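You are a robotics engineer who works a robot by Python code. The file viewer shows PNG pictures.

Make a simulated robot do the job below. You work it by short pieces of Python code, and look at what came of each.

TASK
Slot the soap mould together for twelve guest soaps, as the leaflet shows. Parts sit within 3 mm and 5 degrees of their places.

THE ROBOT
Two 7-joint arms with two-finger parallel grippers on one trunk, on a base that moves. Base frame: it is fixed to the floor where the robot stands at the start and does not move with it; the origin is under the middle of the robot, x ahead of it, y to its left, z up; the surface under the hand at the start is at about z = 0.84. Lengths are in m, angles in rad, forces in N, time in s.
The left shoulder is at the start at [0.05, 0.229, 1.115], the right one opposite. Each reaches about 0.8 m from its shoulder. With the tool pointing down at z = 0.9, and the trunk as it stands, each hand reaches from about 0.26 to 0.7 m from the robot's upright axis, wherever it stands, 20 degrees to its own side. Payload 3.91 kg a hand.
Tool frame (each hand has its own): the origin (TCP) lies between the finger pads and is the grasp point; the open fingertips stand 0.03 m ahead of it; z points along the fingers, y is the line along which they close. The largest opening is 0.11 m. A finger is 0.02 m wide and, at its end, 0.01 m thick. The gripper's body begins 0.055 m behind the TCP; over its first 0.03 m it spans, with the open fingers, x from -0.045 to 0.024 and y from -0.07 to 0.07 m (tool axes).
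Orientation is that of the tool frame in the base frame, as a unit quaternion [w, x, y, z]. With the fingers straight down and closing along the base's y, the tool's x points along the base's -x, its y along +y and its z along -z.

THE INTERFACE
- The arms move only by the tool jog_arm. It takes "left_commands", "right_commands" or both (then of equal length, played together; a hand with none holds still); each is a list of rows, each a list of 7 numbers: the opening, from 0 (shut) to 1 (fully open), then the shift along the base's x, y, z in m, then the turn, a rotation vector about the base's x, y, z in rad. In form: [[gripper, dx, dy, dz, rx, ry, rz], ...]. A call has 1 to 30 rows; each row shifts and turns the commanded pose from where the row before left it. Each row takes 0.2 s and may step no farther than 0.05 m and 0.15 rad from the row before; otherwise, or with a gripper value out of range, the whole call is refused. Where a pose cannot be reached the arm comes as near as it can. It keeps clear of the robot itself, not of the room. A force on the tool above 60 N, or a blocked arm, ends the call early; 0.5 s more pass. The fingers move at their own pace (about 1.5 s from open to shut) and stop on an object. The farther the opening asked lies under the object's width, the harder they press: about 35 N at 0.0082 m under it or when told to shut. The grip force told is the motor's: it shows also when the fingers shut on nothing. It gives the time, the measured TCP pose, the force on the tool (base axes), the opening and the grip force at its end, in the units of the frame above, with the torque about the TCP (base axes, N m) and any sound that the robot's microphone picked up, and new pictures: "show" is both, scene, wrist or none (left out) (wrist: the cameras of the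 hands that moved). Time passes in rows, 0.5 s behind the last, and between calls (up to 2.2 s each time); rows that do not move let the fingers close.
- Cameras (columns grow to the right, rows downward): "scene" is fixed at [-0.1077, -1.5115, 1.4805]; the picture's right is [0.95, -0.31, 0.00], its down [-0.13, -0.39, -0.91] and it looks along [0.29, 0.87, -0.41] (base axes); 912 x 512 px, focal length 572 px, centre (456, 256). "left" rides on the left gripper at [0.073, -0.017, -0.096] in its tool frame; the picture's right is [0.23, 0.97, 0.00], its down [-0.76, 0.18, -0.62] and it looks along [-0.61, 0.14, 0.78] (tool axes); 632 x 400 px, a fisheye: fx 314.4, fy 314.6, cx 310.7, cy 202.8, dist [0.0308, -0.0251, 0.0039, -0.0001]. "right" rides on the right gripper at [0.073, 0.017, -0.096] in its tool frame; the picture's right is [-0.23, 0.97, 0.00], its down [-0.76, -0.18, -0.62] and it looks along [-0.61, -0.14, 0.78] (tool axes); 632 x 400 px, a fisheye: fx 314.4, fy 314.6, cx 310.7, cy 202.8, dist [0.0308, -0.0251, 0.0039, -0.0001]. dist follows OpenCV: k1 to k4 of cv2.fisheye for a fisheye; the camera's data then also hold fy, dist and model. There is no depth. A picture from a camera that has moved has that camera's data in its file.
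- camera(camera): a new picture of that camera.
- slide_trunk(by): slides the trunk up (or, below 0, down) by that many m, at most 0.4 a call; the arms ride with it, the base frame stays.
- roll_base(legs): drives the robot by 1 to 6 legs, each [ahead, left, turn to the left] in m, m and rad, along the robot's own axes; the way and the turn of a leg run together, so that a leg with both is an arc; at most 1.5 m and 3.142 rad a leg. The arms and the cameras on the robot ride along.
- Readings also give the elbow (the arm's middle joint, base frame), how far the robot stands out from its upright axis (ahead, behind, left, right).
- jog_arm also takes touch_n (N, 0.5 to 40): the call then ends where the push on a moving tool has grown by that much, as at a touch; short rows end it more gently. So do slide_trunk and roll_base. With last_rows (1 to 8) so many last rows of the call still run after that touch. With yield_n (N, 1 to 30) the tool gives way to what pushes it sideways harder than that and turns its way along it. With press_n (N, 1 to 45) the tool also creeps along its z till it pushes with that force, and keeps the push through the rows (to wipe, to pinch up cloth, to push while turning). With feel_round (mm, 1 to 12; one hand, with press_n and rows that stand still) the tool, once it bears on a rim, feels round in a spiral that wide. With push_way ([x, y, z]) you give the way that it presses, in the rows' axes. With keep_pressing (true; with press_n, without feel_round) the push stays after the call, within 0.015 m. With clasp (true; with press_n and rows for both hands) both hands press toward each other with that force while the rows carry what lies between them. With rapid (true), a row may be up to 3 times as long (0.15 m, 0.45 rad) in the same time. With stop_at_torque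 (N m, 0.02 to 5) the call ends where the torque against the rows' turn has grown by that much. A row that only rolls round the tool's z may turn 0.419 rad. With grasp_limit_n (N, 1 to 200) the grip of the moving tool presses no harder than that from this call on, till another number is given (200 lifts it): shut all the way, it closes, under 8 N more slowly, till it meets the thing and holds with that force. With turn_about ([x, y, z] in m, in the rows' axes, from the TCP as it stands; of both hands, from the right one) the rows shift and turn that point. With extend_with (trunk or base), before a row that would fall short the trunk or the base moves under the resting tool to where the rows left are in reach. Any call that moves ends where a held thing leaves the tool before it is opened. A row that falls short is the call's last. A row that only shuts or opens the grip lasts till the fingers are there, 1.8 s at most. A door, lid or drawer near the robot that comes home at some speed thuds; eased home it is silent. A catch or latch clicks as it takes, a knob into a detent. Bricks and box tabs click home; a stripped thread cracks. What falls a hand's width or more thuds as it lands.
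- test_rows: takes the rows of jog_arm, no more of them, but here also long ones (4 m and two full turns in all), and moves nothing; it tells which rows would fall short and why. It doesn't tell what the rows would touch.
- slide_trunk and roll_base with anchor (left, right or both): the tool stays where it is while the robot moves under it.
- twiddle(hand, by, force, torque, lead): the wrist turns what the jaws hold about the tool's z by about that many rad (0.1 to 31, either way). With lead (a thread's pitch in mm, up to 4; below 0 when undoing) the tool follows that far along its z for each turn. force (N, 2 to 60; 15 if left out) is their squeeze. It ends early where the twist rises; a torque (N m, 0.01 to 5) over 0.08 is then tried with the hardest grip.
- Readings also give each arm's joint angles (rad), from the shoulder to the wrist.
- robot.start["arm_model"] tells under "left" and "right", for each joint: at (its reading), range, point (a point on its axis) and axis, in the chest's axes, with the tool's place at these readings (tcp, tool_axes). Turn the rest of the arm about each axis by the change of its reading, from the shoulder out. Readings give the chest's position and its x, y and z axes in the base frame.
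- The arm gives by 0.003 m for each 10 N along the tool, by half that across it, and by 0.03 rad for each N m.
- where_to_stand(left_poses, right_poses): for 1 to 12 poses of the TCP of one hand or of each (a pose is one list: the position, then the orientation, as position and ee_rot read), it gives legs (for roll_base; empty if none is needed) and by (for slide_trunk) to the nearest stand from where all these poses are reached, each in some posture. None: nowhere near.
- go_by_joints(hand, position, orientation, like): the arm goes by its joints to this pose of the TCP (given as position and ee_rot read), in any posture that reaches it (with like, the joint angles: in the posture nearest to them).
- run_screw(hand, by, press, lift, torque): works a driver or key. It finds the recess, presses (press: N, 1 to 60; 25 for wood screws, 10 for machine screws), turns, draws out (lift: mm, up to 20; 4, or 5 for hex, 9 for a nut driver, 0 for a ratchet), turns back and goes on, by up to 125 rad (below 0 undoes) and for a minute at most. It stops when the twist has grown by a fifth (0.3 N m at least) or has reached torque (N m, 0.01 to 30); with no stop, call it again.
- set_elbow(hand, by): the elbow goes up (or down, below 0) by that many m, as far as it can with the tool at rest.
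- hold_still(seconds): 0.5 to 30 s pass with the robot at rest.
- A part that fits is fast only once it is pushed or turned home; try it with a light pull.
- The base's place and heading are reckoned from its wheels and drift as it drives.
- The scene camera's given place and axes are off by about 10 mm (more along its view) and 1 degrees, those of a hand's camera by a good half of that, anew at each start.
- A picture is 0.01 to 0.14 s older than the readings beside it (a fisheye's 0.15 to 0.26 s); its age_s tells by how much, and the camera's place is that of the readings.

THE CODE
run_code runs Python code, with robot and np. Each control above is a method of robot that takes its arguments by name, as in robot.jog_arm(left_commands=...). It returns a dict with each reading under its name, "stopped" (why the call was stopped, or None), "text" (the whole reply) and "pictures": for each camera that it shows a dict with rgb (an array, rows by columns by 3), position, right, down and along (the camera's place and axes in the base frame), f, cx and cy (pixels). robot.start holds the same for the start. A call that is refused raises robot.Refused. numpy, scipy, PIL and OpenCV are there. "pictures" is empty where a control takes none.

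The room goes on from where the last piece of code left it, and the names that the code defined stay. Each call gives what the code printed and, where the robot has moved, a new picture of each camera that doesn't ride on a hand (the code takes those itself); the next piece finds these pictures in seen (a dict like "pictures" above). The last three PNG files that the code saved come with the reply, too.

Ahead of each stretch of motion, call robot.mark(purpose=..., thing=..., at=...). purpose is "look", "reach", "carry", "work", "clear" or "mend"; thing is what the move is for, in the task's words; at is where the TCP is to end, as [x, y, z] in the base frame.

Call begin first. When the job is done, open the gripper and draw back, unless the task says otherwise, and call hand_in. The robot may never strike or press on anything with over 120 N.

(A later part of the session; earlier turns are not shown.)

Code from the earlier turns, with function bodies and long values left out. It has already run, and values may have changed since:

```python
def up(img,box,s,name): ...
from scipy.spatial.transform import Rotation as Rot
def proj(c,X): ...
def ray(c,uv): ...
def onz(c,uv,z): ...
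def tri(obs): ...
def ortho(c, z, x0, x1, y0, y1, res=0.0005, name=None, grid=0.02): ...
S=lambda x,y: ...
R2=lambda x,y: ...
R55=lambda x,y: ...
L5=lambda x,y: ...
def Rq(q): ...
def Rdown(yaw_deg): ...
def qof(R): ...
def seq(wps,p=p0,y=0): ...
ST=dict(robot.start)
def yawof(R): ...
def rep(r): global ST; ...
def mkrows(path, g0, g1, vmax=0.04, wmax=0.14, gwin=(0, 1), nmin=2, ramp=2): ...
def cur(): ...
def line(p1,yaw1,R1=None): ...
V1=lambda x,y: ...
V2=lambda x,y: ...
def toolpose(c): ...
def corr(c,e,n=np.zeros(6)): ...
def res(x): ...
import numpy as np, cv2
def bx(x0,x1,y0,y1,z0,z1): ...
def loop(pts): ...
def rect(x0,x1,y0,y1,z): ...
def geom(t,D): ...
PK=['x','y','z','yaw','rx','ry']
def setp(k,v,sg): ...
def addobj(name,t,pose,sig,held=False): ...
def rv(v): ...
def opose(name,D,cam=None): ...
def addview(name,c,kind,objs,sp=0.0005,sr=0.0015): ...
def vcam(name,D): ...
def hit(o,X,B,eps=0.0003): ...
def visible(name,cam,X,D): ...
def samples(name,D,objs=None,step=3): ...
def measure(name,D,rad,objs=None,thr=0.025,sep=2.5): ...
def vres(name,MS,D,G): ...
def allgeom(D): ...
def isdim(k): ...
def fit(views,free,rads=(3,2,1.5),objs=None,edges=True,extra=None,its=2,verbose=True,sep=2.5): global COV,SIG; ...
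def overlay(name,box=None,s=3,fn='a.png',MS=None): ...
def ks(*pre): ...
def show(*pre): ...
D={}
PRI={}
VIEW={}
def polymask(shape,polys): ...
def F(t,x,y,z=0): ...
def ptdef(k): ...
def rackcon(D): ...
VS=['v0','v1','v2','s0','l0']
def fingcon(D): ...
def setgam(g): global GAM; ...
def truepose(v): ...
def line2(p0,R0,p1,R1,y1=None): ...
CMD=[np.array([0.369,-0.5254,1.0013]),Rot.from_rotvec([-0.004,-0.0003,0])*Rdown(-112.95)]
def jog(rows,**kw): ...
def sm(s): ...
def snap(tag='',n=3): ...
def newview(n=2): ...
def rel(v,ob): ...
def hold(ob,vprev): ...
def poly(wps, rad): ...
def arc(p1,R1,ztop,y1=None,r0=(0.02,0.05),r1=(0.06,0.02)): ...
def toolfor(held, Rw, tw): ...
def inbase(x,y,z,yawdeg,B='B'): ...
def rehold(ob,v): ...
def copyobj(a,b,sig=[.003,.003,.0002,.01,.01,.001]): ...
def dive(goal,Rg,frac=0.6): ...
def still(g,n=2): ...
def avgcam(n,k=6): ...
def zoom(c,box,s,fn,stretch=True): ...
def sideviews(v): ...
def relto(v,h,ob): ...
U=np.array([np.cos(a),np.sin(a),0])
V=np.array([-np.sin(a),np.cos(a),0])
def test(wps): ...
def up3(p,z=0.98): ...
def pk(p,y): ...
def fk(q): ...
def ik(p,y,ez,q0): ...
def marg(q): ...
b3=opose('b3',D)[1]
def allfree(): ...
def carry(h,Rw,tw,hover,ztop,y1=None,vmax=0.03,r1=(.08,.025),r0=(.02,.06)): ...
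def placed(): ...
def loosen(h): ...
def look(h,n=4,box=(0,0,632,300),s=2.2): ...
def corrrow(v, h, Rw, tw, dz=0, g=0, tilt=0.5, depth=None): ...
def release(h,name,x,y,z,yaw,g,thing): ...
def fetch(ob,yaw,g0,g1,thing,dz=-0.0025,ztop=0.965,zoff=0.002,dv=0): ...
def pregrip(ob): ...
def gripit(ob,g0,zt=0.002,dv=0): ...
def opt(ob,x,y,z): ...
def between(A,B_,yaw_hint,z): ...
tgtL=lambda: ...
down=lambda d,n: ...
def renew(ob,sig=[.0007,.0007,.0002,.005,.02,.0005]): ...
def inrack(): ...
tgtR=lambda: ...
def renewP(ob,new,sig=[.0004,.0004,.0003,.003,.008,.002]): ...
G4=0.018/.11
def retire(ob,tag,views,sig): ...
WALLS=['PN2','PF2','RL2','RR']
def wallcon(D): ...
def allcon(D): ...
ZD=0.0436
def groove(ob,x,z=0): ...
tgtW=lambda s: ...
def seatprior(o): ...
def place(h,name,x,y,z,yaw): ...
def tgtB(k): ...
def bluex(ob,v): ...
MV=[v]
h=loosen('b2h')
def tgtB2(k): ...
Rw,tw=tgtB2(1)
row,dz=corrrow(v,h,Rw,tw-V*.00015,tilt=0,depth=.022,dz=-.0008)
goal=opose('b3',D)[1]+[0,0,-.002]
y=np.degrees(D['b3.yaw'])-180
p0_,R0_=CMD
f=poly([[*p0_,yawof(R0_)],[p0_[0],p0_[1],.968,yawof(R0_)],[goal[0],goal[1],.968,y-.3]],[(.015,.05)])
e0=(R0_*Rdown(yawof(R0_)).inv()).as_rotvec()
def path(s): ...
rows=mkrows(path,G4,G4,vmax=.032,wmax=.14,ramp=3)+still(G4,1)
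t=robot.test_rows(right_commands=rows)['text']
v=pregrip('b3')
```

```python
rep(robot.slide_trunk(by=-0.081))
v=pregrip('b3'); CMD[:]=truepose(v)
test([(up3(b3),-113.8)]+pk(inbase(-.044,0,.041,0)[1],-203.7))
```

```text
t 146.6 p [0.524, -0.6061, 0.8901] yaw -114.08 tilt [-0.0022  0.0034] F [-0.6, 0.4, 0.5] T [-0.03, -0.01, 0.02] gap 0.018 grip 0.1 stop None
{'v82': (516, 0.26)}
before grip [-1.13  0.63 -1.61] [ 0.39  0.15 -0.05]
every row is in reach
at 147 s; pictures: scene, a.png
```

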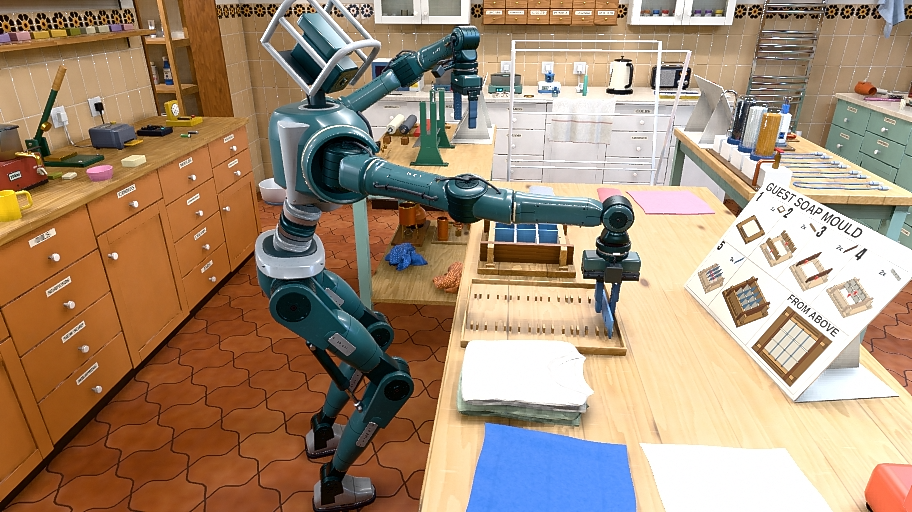

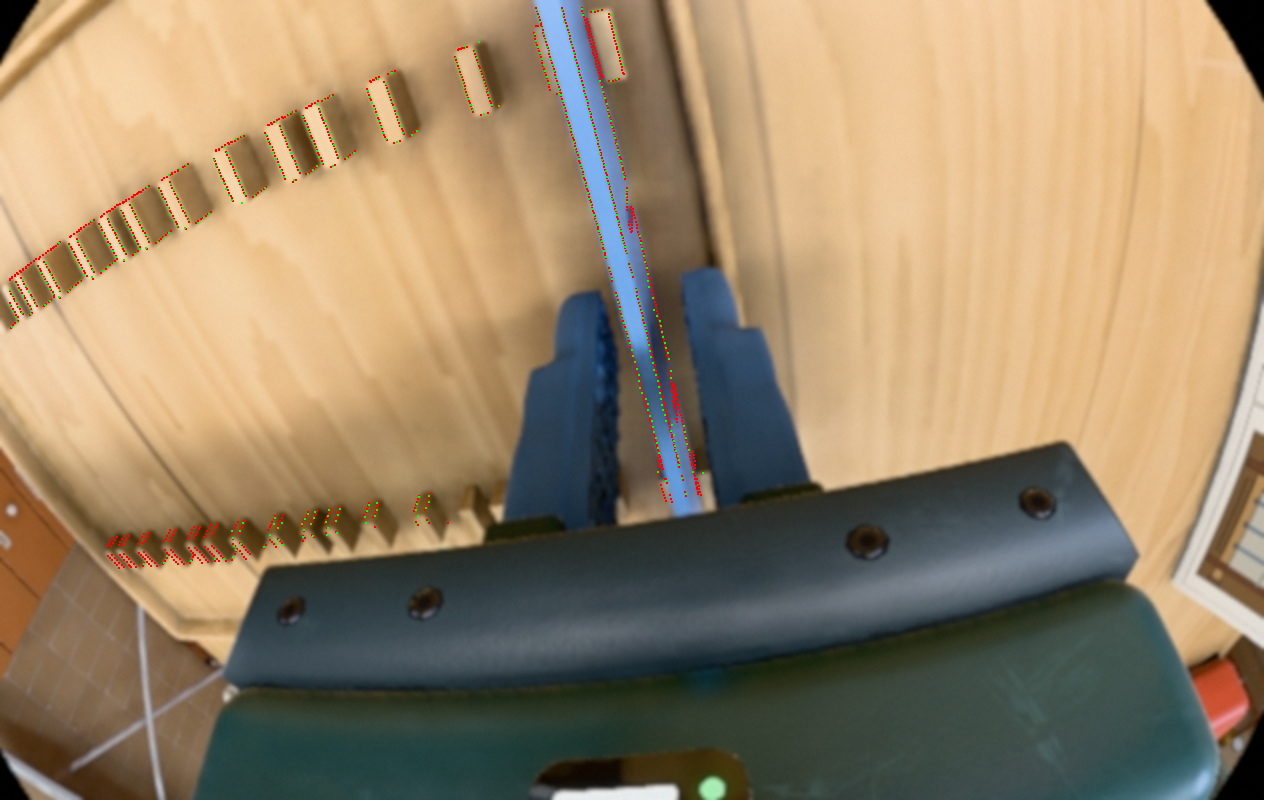

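```python
v=gripit('b3',G4,zt=0.0)
print((rel(v,'b3')[0]*1000).round(2)); bluex('b3',v)
assert 0.002<ST['right_finger_gap']<0.005
Rw,tw=tgtB2(-1)
rows,gp=carry('b3h',inbase(0,0,0,-90.3)[0],tw,0.0485,0.978,r1=(.08,.015))
robot.mark(purpose='carry',thing='third blue divider of the soap mould',at=gp)
r=jog(rows); print(ST['right_joint angles'])
```

```text
{'v83': (514, 0.25)}
before grip [-1.12  0.62 -1.56] [ 0.39  0.14 -0.07]
corr [-0.75 -0.7  -1.33] 0.0034
t 147.2 p [0.5243, -0.6071, 0.8869] yaw -113.67 tilt [-0.0039  0.0023] F [-0.6, 0.9, 1.5] T [0.02, 0.0, 0.01] gap 0.0032 grip 34.5 stop None
    right joints allow a turn about the tool's z of: [4.712, -1.222]
   read-cmd mm [ 0.4 -0.3 -1.6] mrad [-1.8  1.6  4. ]
{'v84': (478, 0.26)}
v84 n0=1.07(0.05) n1=1.11(0.05) n2=-0.35(0.16) n3=1.08(0.84) n4=-0.01(0.92) n5=-0.38(0.36)
b3h x=-0.08(0.27) y=-0.03(0.06) z=0.61(0.20) yaw=0.05(0.06) rx=0.33(0.07) ry=0.12(0.06)
[-0.03  0.48  0.6 ]
target in B [-43.87   0.1   43.61] -89.86 span 169.11
white slots off u,v -0.46 -0.43
21 every row is in reach [ 0.4879 -0.2853  0.9075] -204.02106972325086
t 151.5 p [0.4887, -0.2837, 0.9561] yaw -204.01 tilt [ 0.0003 -0.0082] F [0.1, 0.5, -0.6] T [0.01, 0.01, 0.01] gap 0.0032 grip 35.5 stop None
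    left_mean force: [-0.04, -0.3, 0.08]
    right_mean force: [0.04, 0.29, -0.32]
    right joints allow a turn about the tool's z of: [1.92, -4.014]
   read-cmd mm [0.8 1.6 0.1] mrad [-2.3 -0.6  0.1]
[1.36, 0.899, -1.187, 1.656, -1.693, 1.803, 1.134]
at 152 s; pictures: scene, a.png
```

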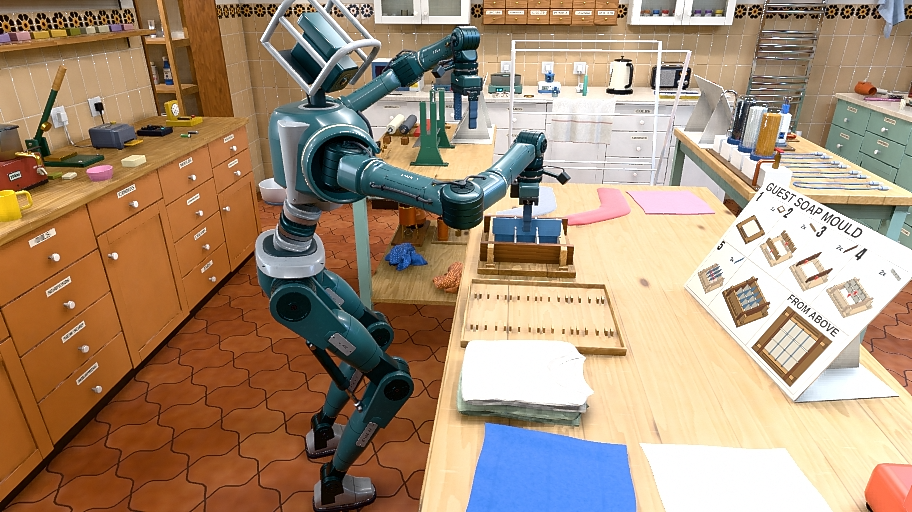

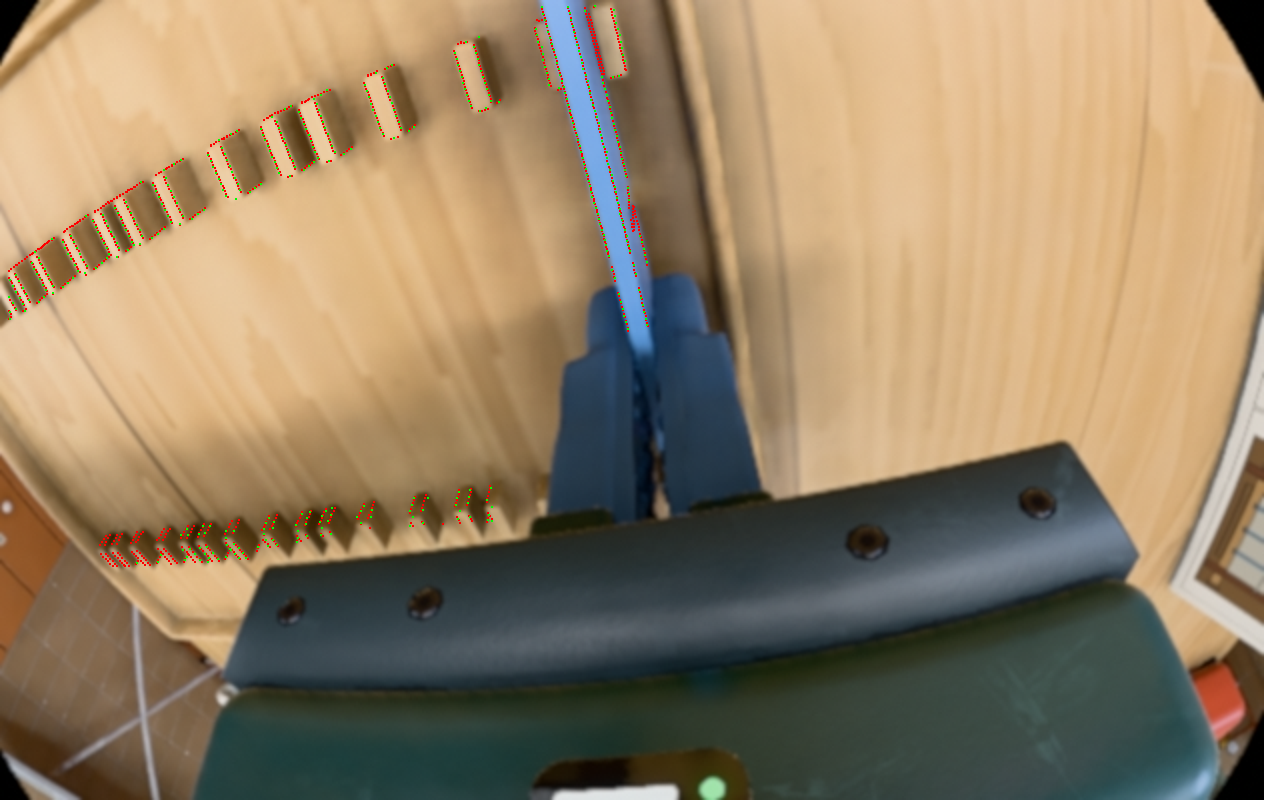

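```python
assert ST['right_finger_gap']>0.002
h=loosen('b3h'); v=look(h); MV.append(v)
MS=fit(MV,ks(*MV,h,'WN','WF','BM','BL',*WALLS),rads=(2,1.2))
for o in WALLS+['WN','WF','BM','BL',h]: relto(v,o,'B')
def tgtB2(k):
    R,t=tgtB(k); return inbase(0,0,0,-90.12)[0],t
overlay(v,(30,0,510,300),s=3,MS=MS); corrrow(v,h,*tgtB2(-1),tilt=.3);
```

```text
{'v85': (1419, 0.15)}
v85 n0=0.34(0.04) n1=1.48(0.04) n2=0.34(0.04) n3=-3.60(0.42) n4=3.34(0.49) n5=-2.50(0.19)
b3h2 x=0.29(0.19) y=0.08(0.06) z=0.64(0.20) yaw=0.13(0.06) rx=-0.00(0.07) ry=0.11(0.09)
b3h2 in B [-43.02   1.23  90.73] [-9.032e+01 -9.000e-02 -7.400e-01]
{'v70': (1199, 0.14), 'v74': (1149, 0.15), 'v80': (1249, 0.15), 'v85': (1419, 0.12)}
PN2 in B [ 0.34 88.88 43.71] [ 1.7977e+02 -9.0000e-02 -1.3000e-01]
PF2 in B [  0.74 -89.1   43.49] [-0.26  0.01  0.31]
RL2 in B [93.85 -0.53 43.7 ] [ 8.991e+01 -6.000e-02 -1.000e-02]
RR in B [-93.81   0.66  44.15] [-9.003e+01  4.000e-02 -3.000e-01]
WN in B [ 0.12 28.12 43.83] [-0.46 -0.01  0.12]
WF in B [ -0.06 -27.67  43.72] [-0.39  0.04  0.05]
BM in B [ 0.25  0.26 44.31] [-90.23   0.    -0.21]
BL in B [44.4  -0.29 43.94] [-9.026e+01 -1.000e-02 -1.400e-01]
b3h2 in B [-42.97   1.21  90.74] [-9.031e+01 -8.000e-02 -7.700e-01]
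target in B [-43.82   0.08  43.61] -89.85 span 169.09
white slots off u,v -0.48 -0.51
corr mm [  0.49  -0.9  -47.13] u,v 0.81 -0.63 mrad [ 3.9 -1.3  3.3]
at 152 s; pictures: a.png
```

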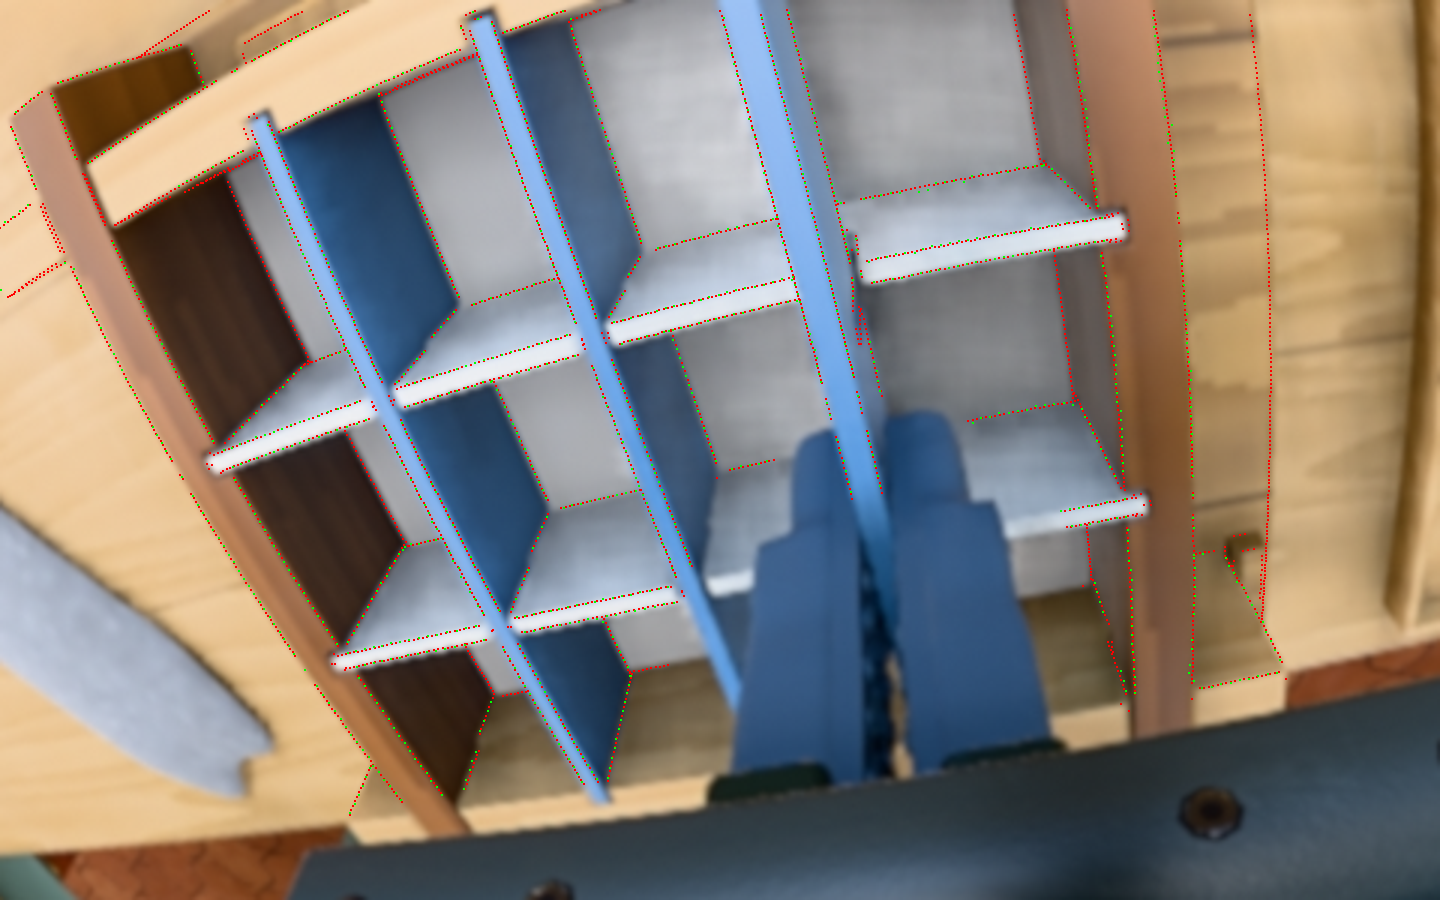

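```python
row,dz=corrrow(v,h,*tgtB2(-1),dz=-0.0012,tilt=.5)
row[1:3]=np.array(row[1:3])*0.75; row[6]*=.7
r=jog([row]+down(.0006,1)+still(0,3),touch_n=3)
v=look(h,box=(30,0,510,300),s=3); VS.remove(v); corrrow(v,h,*tgtB2(-1),tilt=0);
```

```text
target in B [-43.82   0.08  43.61] -89.85 span 169.09
white slots off u,v -0.48 -0.51
corr mm [  0.45  -1.01 -47.13] u,v 0.82 -0.75 mrad [ 6.4 -2.1  3.3]
t 152.7 p [0.488, -0.2854, 0.9528] yaw -204.01 tilt [ 0.0039 -0.0008] F [-0.4, -0.7, -0.5] T [-0.02, 0.0, -0.01] gap 0.0032 grip 34.7 stop None
    left_mean force: [-0.16, 0.07, -0.64]
    right_mean force: [-0.02, 0.04, -0.2]
    right joints allow a turn about the tool's z of: [1.92, -4.014]
   read-cmd mm [ 0.1 -0.6 -0. ] mrad [ 6.3 -4.  -0.5]
{'v86': (1405, 0.13)}
v86 n0=0.83(0.04) n1=0.58(0.04) n2=-0.04(0.04) n3=-3.41(0.39) n4=2.05(0.48) n5=-1.59(0.18)
b3h2 x=0.31(0.20) y=0.08(0.06) z=0.64(0.20) yaw=0.11(0.07) rx=0.01(0.07) ry=0.11(0.09)
b3h2 in B [-4.454e+01 -1.000e-02  8.950e+01] [-9.026e+01 -5.000e-02 -2.400e-01]
target in B [-43.82   0.08  43.61] -89.85 span 169.09
white slots off u,v -0.48 -0.51
corr mm [ -0.08   0.81 -45.89] u,v -0.4 0.71 mrad [ 0.  -0.   2.5]
at 153 s; pictures: scene, a.png
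```

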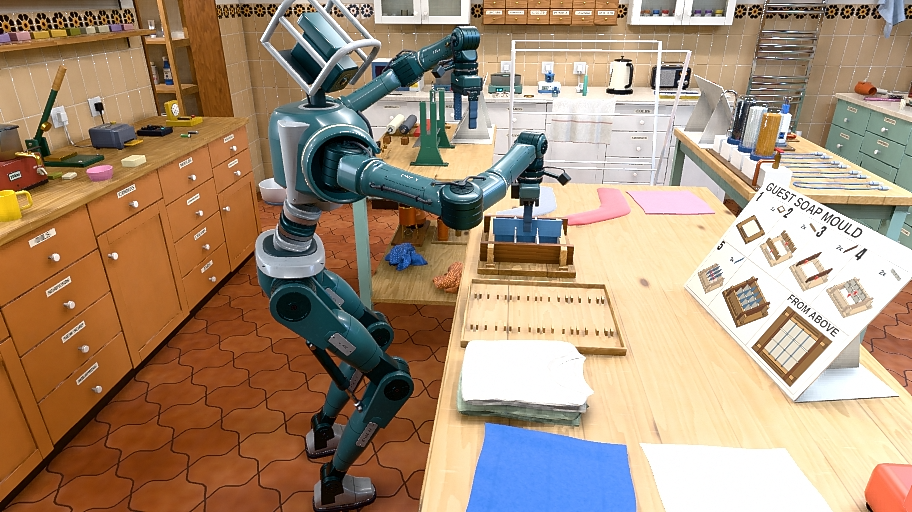

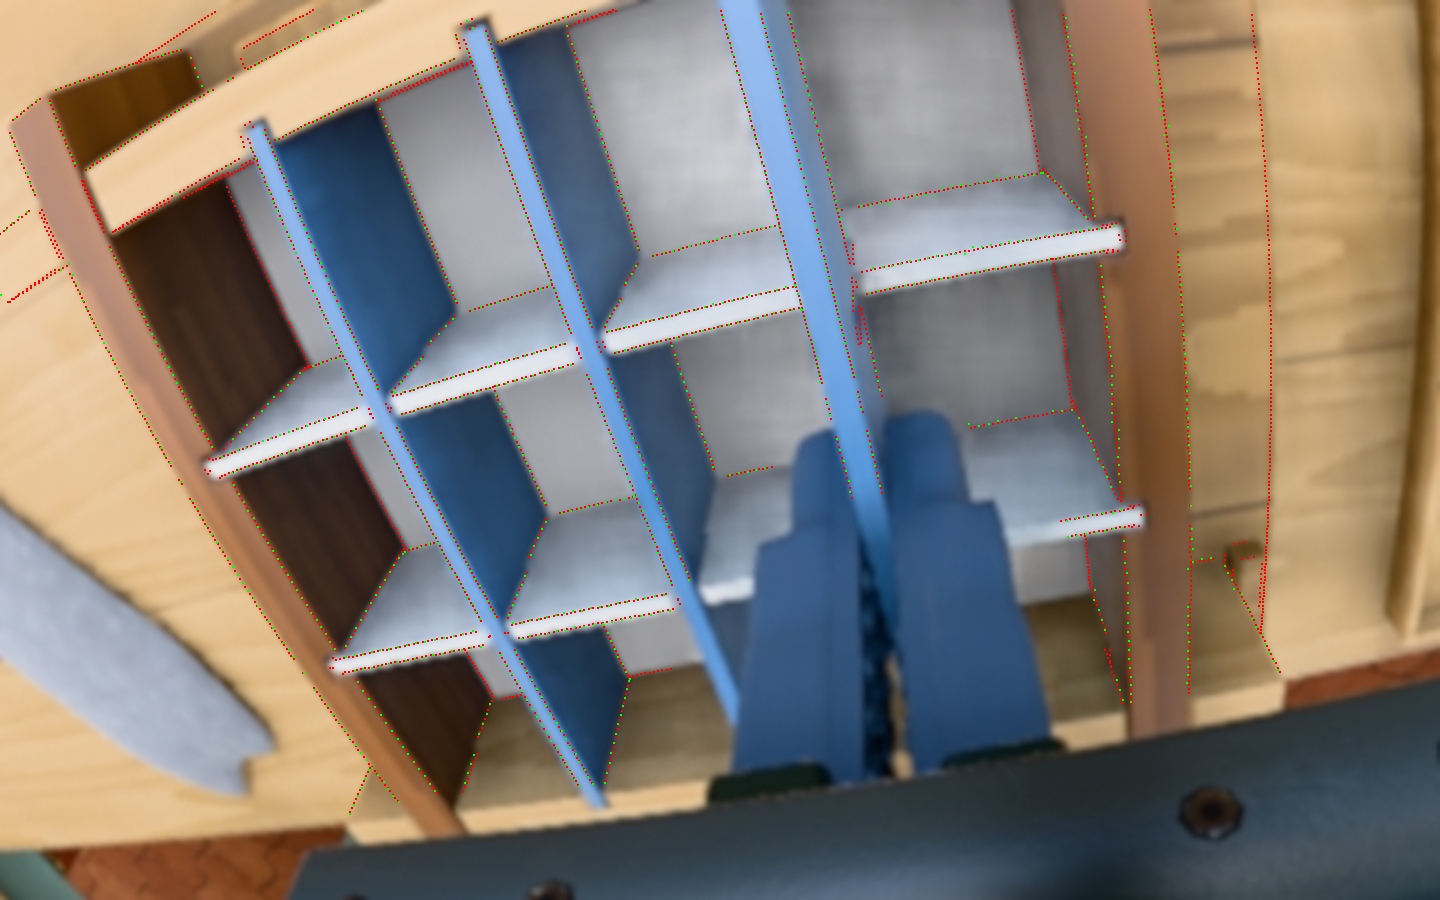

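```python
v=look(h,box=(30,0,510,300),s=3); VS.remove(v); row,dz=corrrow(v,h,*tgtB2(-1),tilt=0,dz=-.0005)
row[1:3]=np.array(row[1:3])*0.6; row[6]*=.5
r=jog([row]+down(.005,5)+down(.016,4)+still(0),touch_n=3.5)
v=look(h,box=(30,0,510,300),s=3); VS.remove(v); corrrow(v,h,*tgtB2(-1),tilt=0,depth=.022);
```

```text
{'v87': (1402, 0.12)}
v87 n0=0.83(0.04) n1=0.58(0.04) n2=-0.04(0.04) n3=-3.41(0.39) n4=2.07(0.48) n5=-1.59(0.18)
b3h2 x=0.30(0.19) y=0.08(0.06) z=0.65(0.20) yaw=0.11(0.06) rx=0.00(0.07) ry=0.11(0.09)
b3h2 in B [-44.53   0.    89.5 ] [-9.027e+01 -5.000e-02 -2.500e-01]
target in B [-43.82   0.08  43.61] -89.85 span 169.09
white slots off u,v -0.48 -0.51
corr mm [ -0.07   0.8  -45.9 ] u,v -0.39 0.71 mrad [ 0.  -0.   2.5]
t 155.3 p [0.4888, -0.2849, 0.9322] yaw -204.01 tilt [ 0.0039 -0.0008] F [-0.6, 0.0, 0.2] T [0.0, 0.01, 0.01] gap 0.0032 grip 35.0 stop None
    left_mean force: [-0.18, -0.06, -0.16]
    right_mean force: [0.34, -0.04, -0.55]
    right joints allow a turn about the tool's z of: [1.92, -4.014]
   read-cmd mm [0.8 0.6 0.3] mrad [ 4.2 -3.  -0.7]
{'v88': (1432, 0.13)}
v88 n0=1.43(0.03) n1=1.31(0.03) n2=-0.26(0.03) n3=-4.53(0.35) n4=1.60(0.42) n5=-0.73(0.17)
b3h2 x=0.30(0.20) y=0.07(0.06) z=0.64(0.20) yaw=0.10(0.06) rx=0.03(0.07) ry=0.11(0.09)
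b3h2 in B [-44.21   0.17  67.56] [-9.027e+01 -4.000e-02 -2.200e-01]
target in B [-43.82   0.08  43.61] -89.85 span 169.09
white slots off u,v -0.48 -0.51
corr mm [ -0.08   0.33 -23.96] u,v -0.2 0.27 mrad [ 0.  -0.   2.6]
at 155 s; pictures: scene, a.png
```

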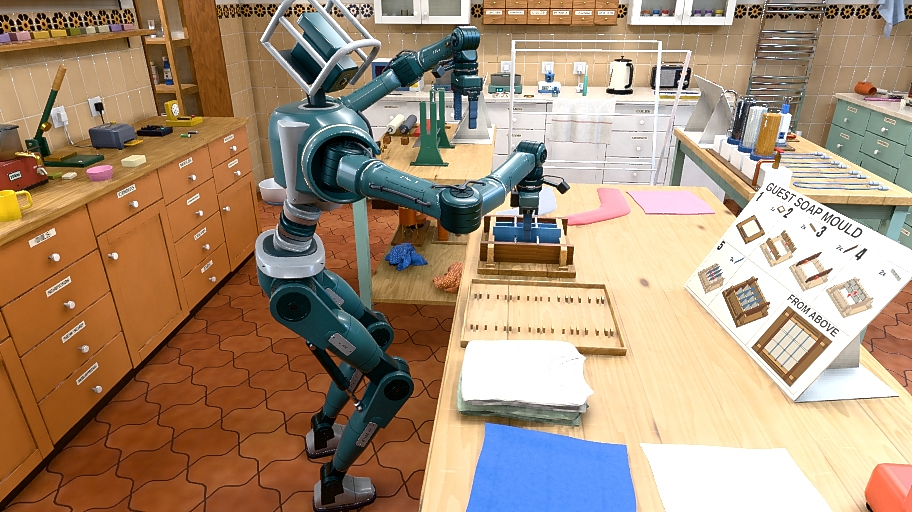

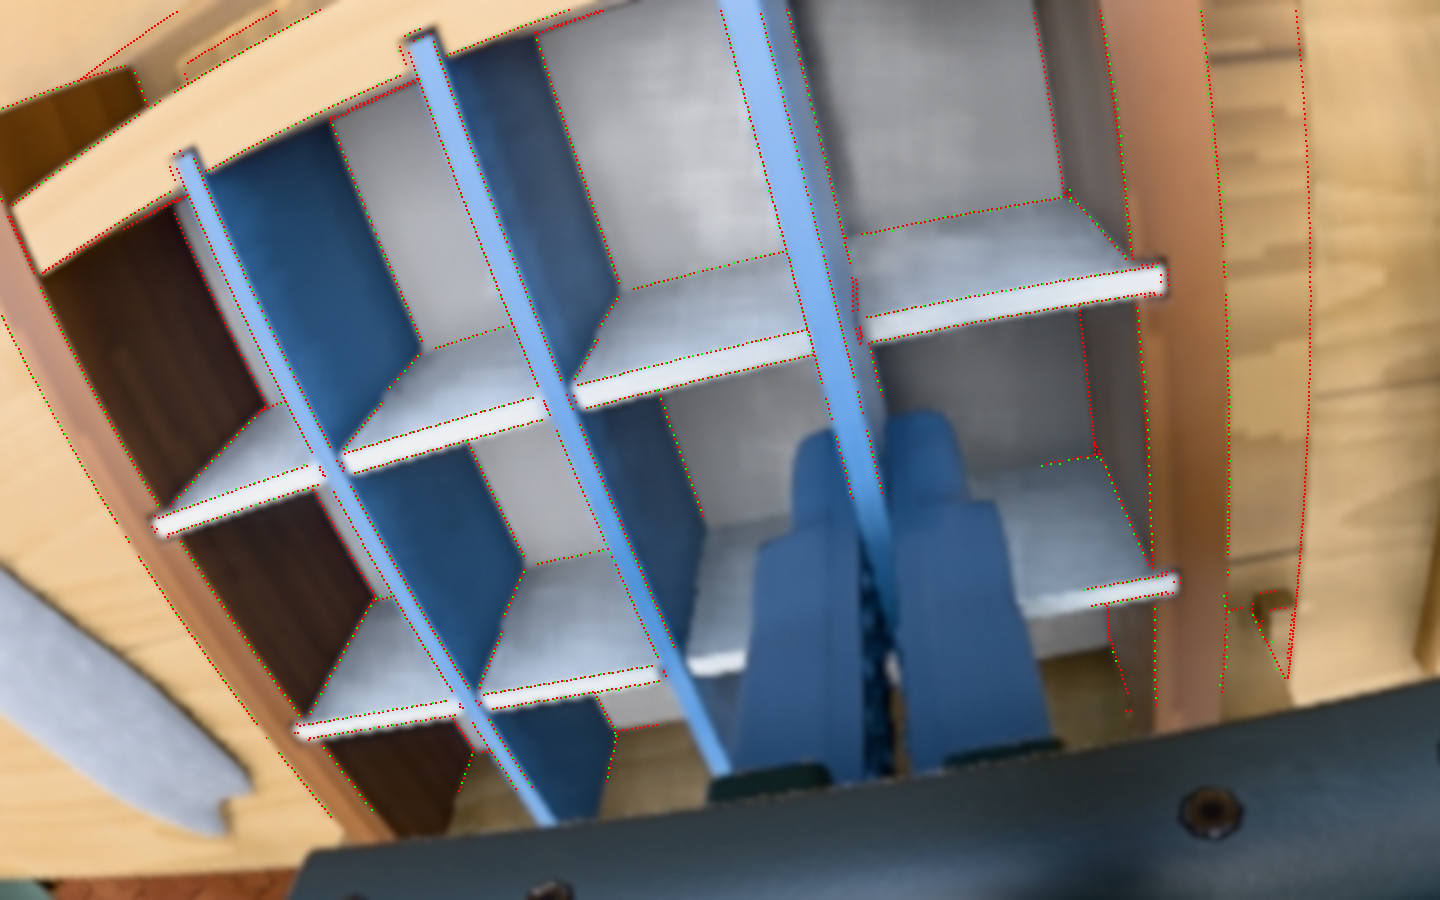

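```python
d=-U*0.00015
r=jog([[0,d[0],d[1],-.001,0,0,0]]+down(.0036,3)+down(.016,4)+down(.006,4)+still(0),touch_n=4)
v=look(h,box=(30,0,510,300),s=3); VS.remove(v)
```

```text
t 158.5 p [0.4878, -0.2855, 0.9093] yaw -204.01 tilt [ 0.002  -0.0004] F [-0.1, 0.3, -0.2] T [0.03, 0.02, -0.02] gap 0.0032 grip 34.9 stop stopped in row 13 (right hand): the force on the tool changed by as much as was asked; the commanded pose now lies on the row's line, as far along as the tool got
    right joints allow a turn about the tool's z of: [1.92, -4.014]
    stopped in row 13 (right hand): the force on the tool changed by as much as was asked; the commanded pose now lies on the row's line, as far along as the tool got
   read-cmd mm [-0.1  0.   4.4] mrad [ 4.6 -1.1  0.5]
{'v89': (1444, 0.14)}
v89 n0=0.73(0.02) n1=1.10(0.02) n2=-0.01(0.03) n3=-5.03(0.33) n4=3.28(0.40) n5=-4.17(0.17)
b3h2 x=0.29(0.20) y=0.10(0.07) z=0.58(0.20) yaw=0.05(0.07) rx=0.27(0.15) ry=0.12(0.09)
b3h2 in B [-44.05   0.19  44.  ] [-9.03e+01 -1.00e-02  1.00e-02]
at 158 s; pictures: scene, a.png
```

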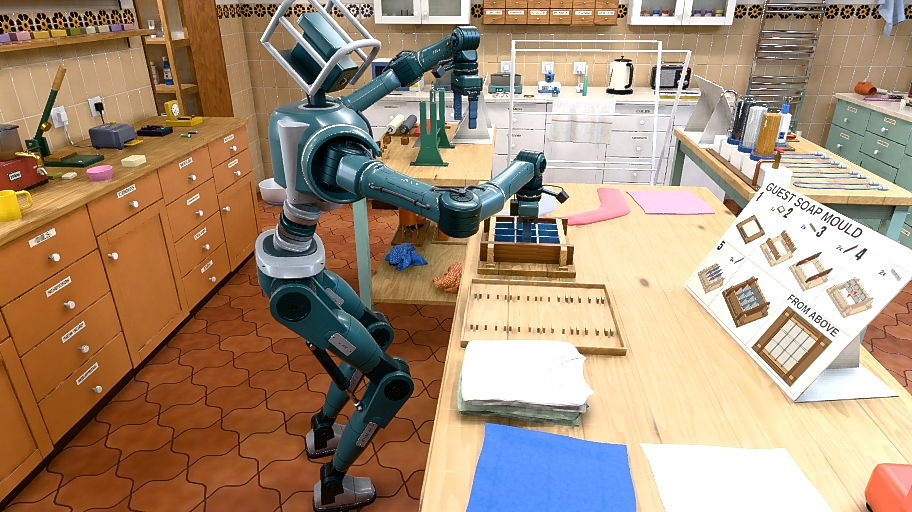

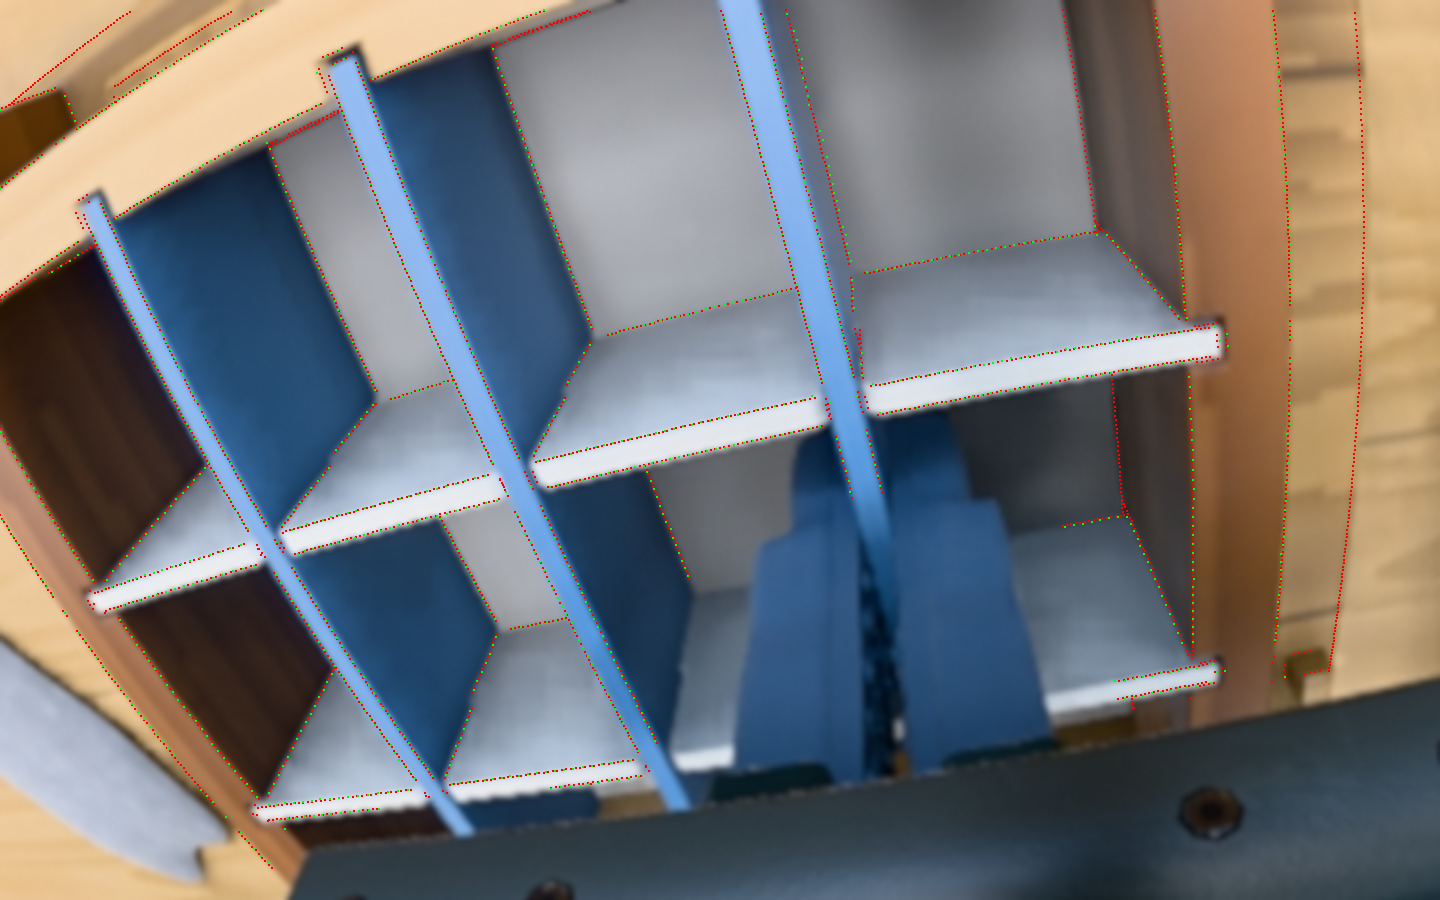

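```python
v=release(h,'BR',-0.0441,.0002,ZD,-90.28,G4,'third blue divider of the soap mould')
goal=CMD[0]+[0,0,.135]
rows=mkrows(line2(CMD[0],CMD[1],goal,CMD[1]),G4,1.0,vmax=.025,gwin=(.5,1))+still(1.0,2)
t=robot.test_rows(right_commands=rows)['text']; print(np.round(rows,3)[:,[0,3]].tolist(),t); assert 'every row' in t
robot.mark(purpose='clear',thing='soap mould',at=[float(a) for a in goal])
r=jog(rows)
```

```text
t 159.0 p [0.4877, -0.2856, 0.9092] yaw -204.01 tilt [ 0.002  -0.0004] F [0.8, -0.5, 0.3] T [0.0, 0.0, 0.01] gap 0.018 grip 0.0 stop None
    left_mean force: [0.12, 0.14, -0.04]
    right_mean force: [0.21, -0.16, 0.1]
    right joints allow a turn about the tool's z of: [1.92, -4.014]
   read-cmd mm [-0.1 -0.1 -0.1] mrad [0. 0. 0.]
{'v90': (1466, 0.15)}
BR in B [-44.03   0.22  43.74] [-9.031e+01  1.000e-02 -2.900e-01]
[[0.164, 0.007], [0.164, 0.015], [0.164, 0.023], [0.164, 0.022], [0.373, 0.022], [0.582, 0.023], [0.791, 0.015], [1.0, 0.007], [1.0, 0.0], [1.0, 0.0]] every row is in reach
t 161.1 p [0.4889, -0.2842, 1.0442] yaw -203.90 tilt [ 0.0055 -0.0032] F [0.0, 0.1, 0.0] T [-0.01, -0.02, 0.0] gap 0.1096 grip 0.0 stop None
    left_mean force: [-0.5, -0.08, 0.39]
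    right_mean force: [0.2, -0.1, 0.09]
    right joints allow a turn about the tool's z of: [1.745, -4.014]
   read-cmd mm [0.9 1.3 1.3] mrad [ 1.6 -5.4  2.2]
at 161 s; pictures: scene, b.png
```

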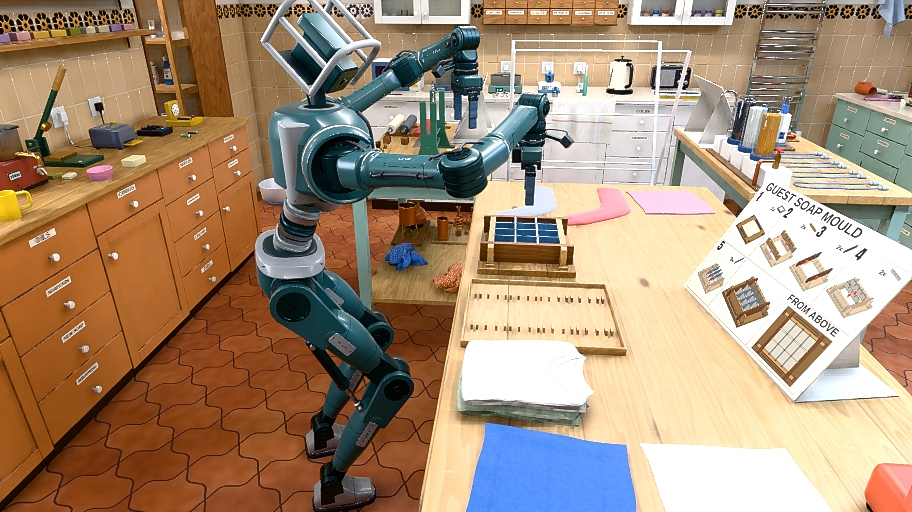

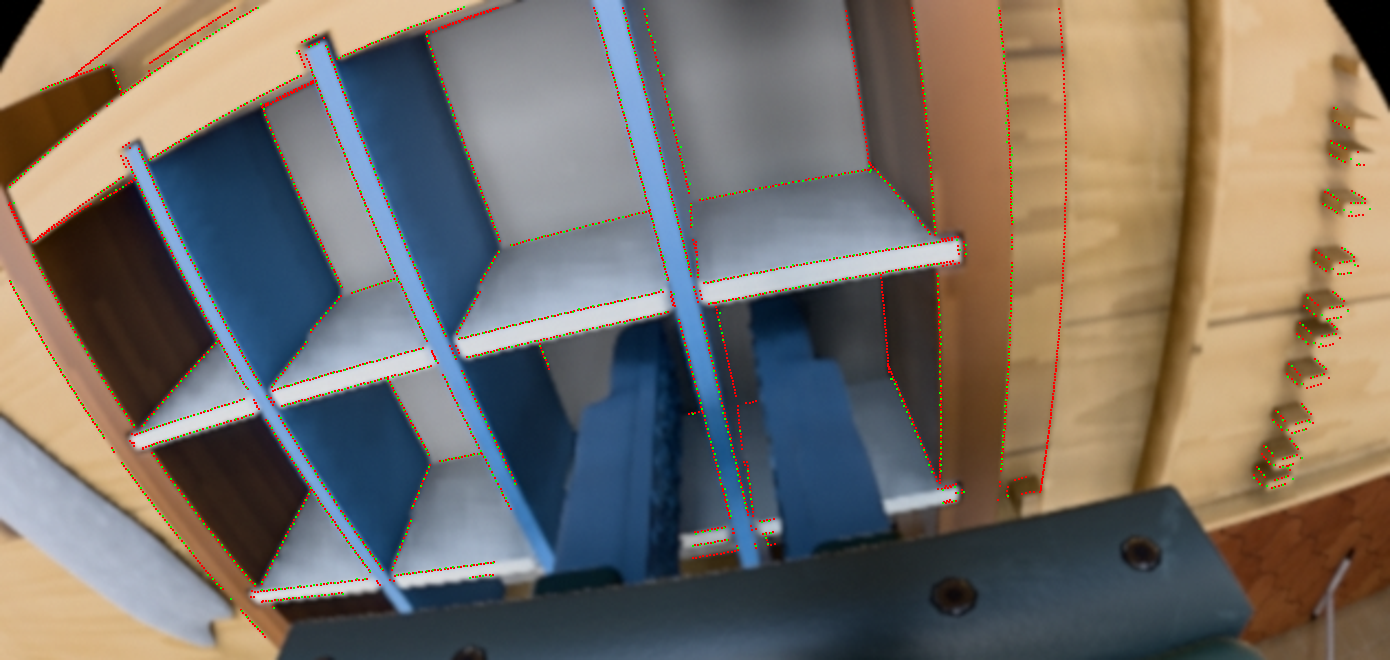

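```python
v=newview(5); fit([v],ks(v),rads=(6,4,2,1.5),sep=3)
ALLP=WALLS+['WN','WF','BM','BL','BR']
a_,b_=sideviews(v)
for j in range(6): PRI['%s.n%d'%(a_,j)]=(0,.002 if j<3 else .004)
for o in ALLP:
    for k,s_ in zip(PK,[.003,.003,.003,.02,.03,.02]): PRI[o+'.'+k]=(D[o+'.'+k],s_)
SKIP=set()
FV=[v,'v90',b_]
MS=fit(FV,ks(*FV,*ALLP),rads=(2.5,1.5,1.2))
for o in ALLP: relto(v,o,'B')
zoom(VIEW[v]['c'],(60,0,500,280),3,'a.png',False); zoom(VIEW[b_]['c'],(460,195,600,295),9,'b.png',False); zoom(VIEW[a_]['c'],(0,0,316,200),4,'c.png',False);
```

```text
{'v91': (1124, 0.16)}
{'v91': (1390, 0.16), 'v90': (1599, 0.12), 's91': (150, 0.23)}
PN2 in B [ 0.58 89.24 44.2 ] [-179.87   -0.31   -0.19]
PF2 in B [  0.77 -88.71  44.4 ] [-0.23  0.75  0.01]
RL2 in B [9.366e+01 9.000e-02 4.460e+01] [ 8.999e+01 -6.000e-02  2.000e-02]
RR in B [-94.05   0.59  44.87] [-90.02   0.12   0.48]
WN in B [-0.15 28.27 44.89] [-0.19  0.16  0.21]
WF in B [ -0.44 -27.55  45.  ] [-0.22  0.07  0.2 ]
BM in B [1.000e-02 6.300e-01 4.496e+01] [-9.012e+01  2.900e-01  4.000e-02]
BL in B [44.05  0.05 44.79] [-90.09   0.21   0.19]
BR in B [-44.27  -0.11  42.99] [-90.23  -0.12  -0.67]
at 161 s; pictures: a.png, b.png, c.png
```

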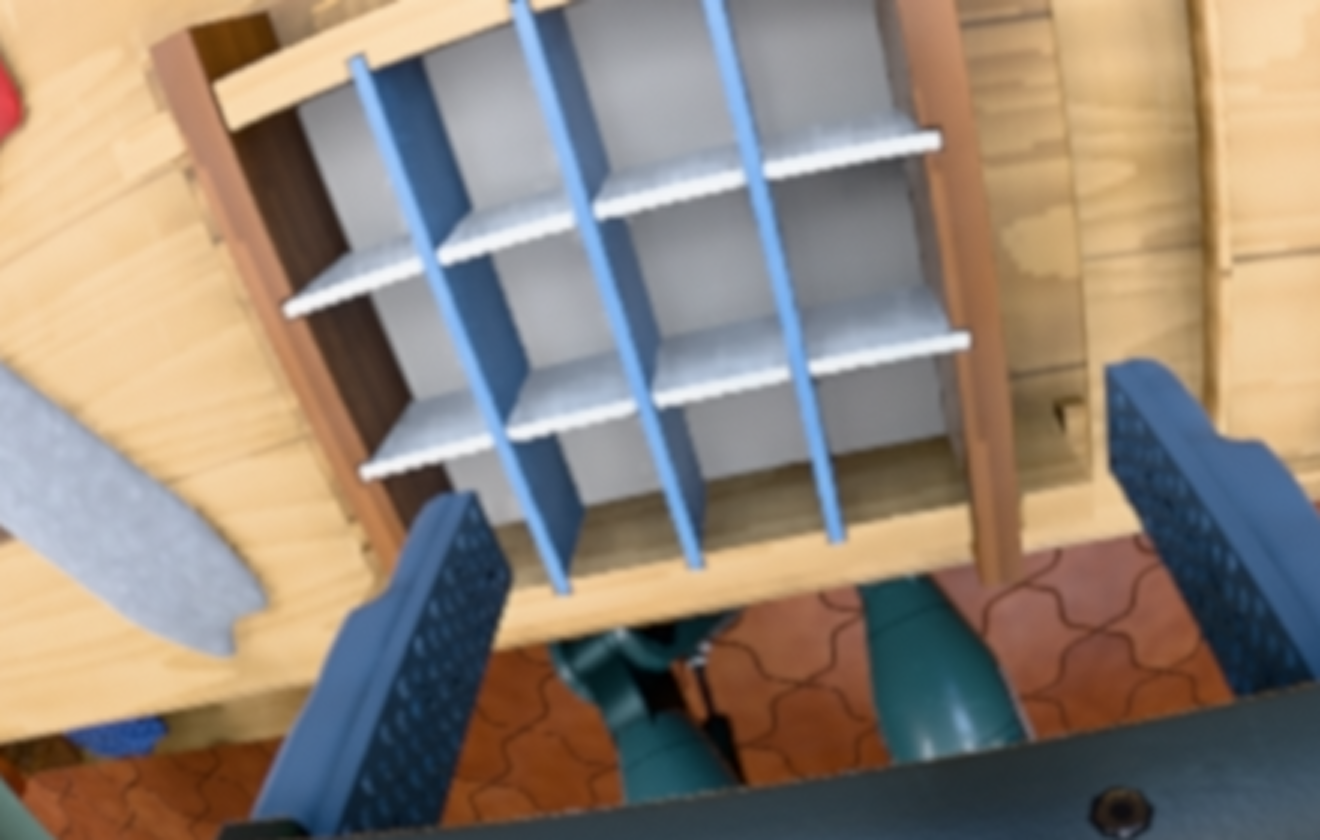

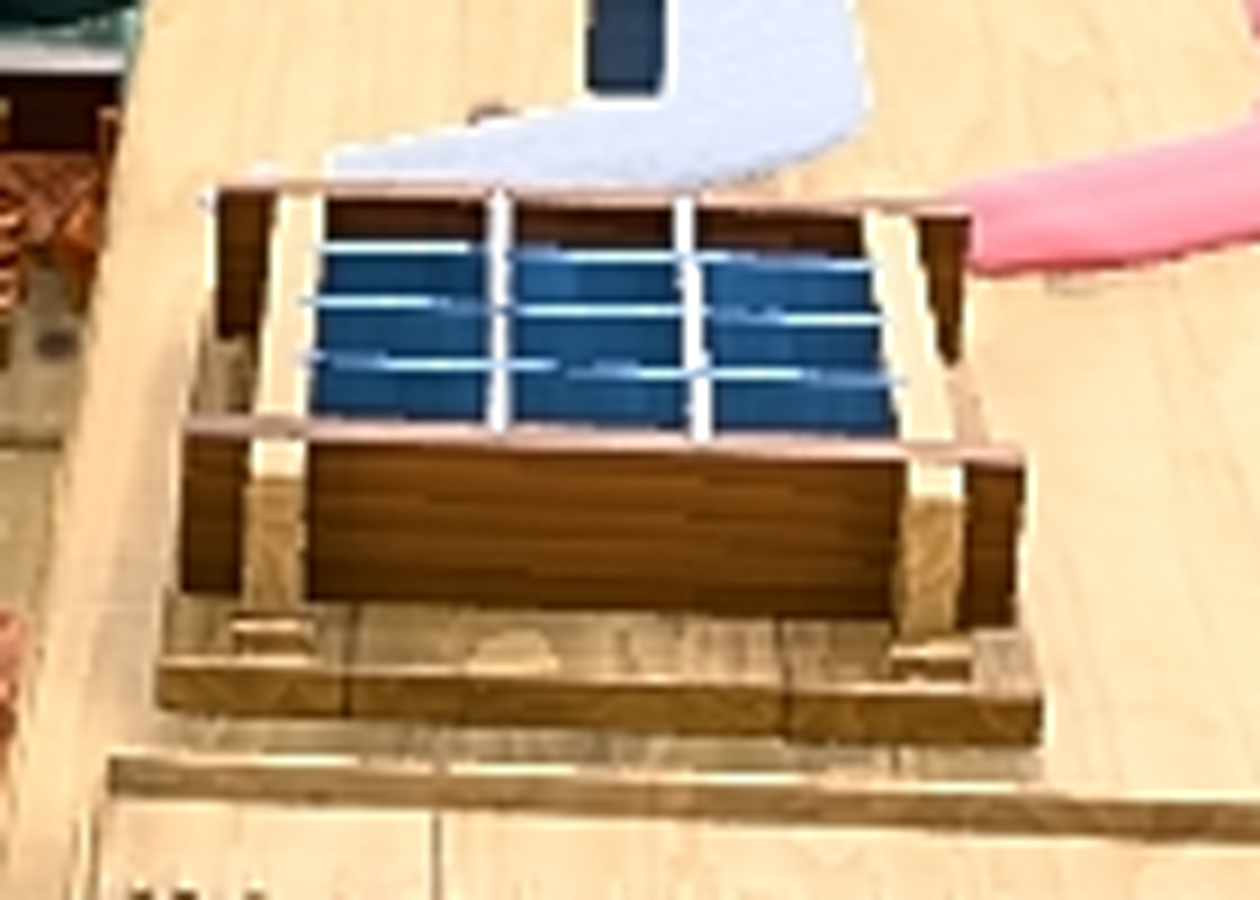

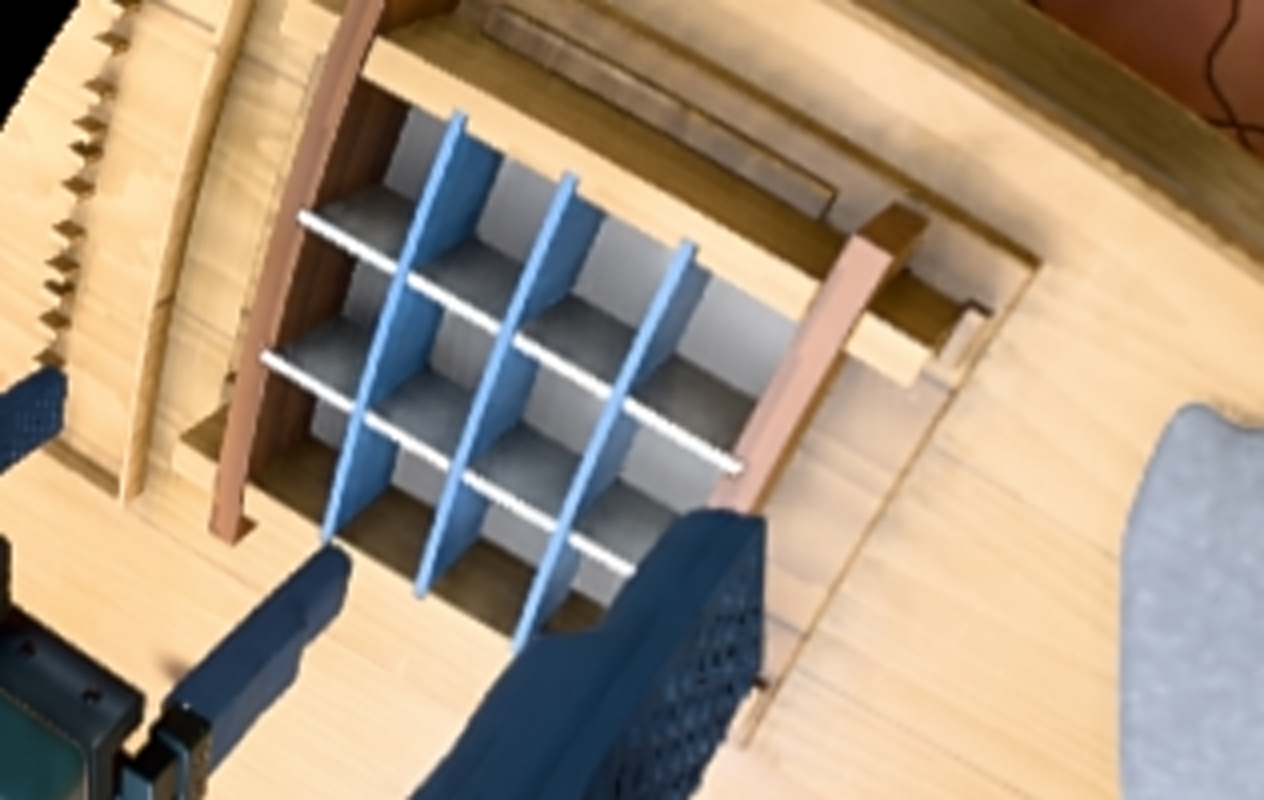

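Request:
hand_in()

```text
Handed in.
```

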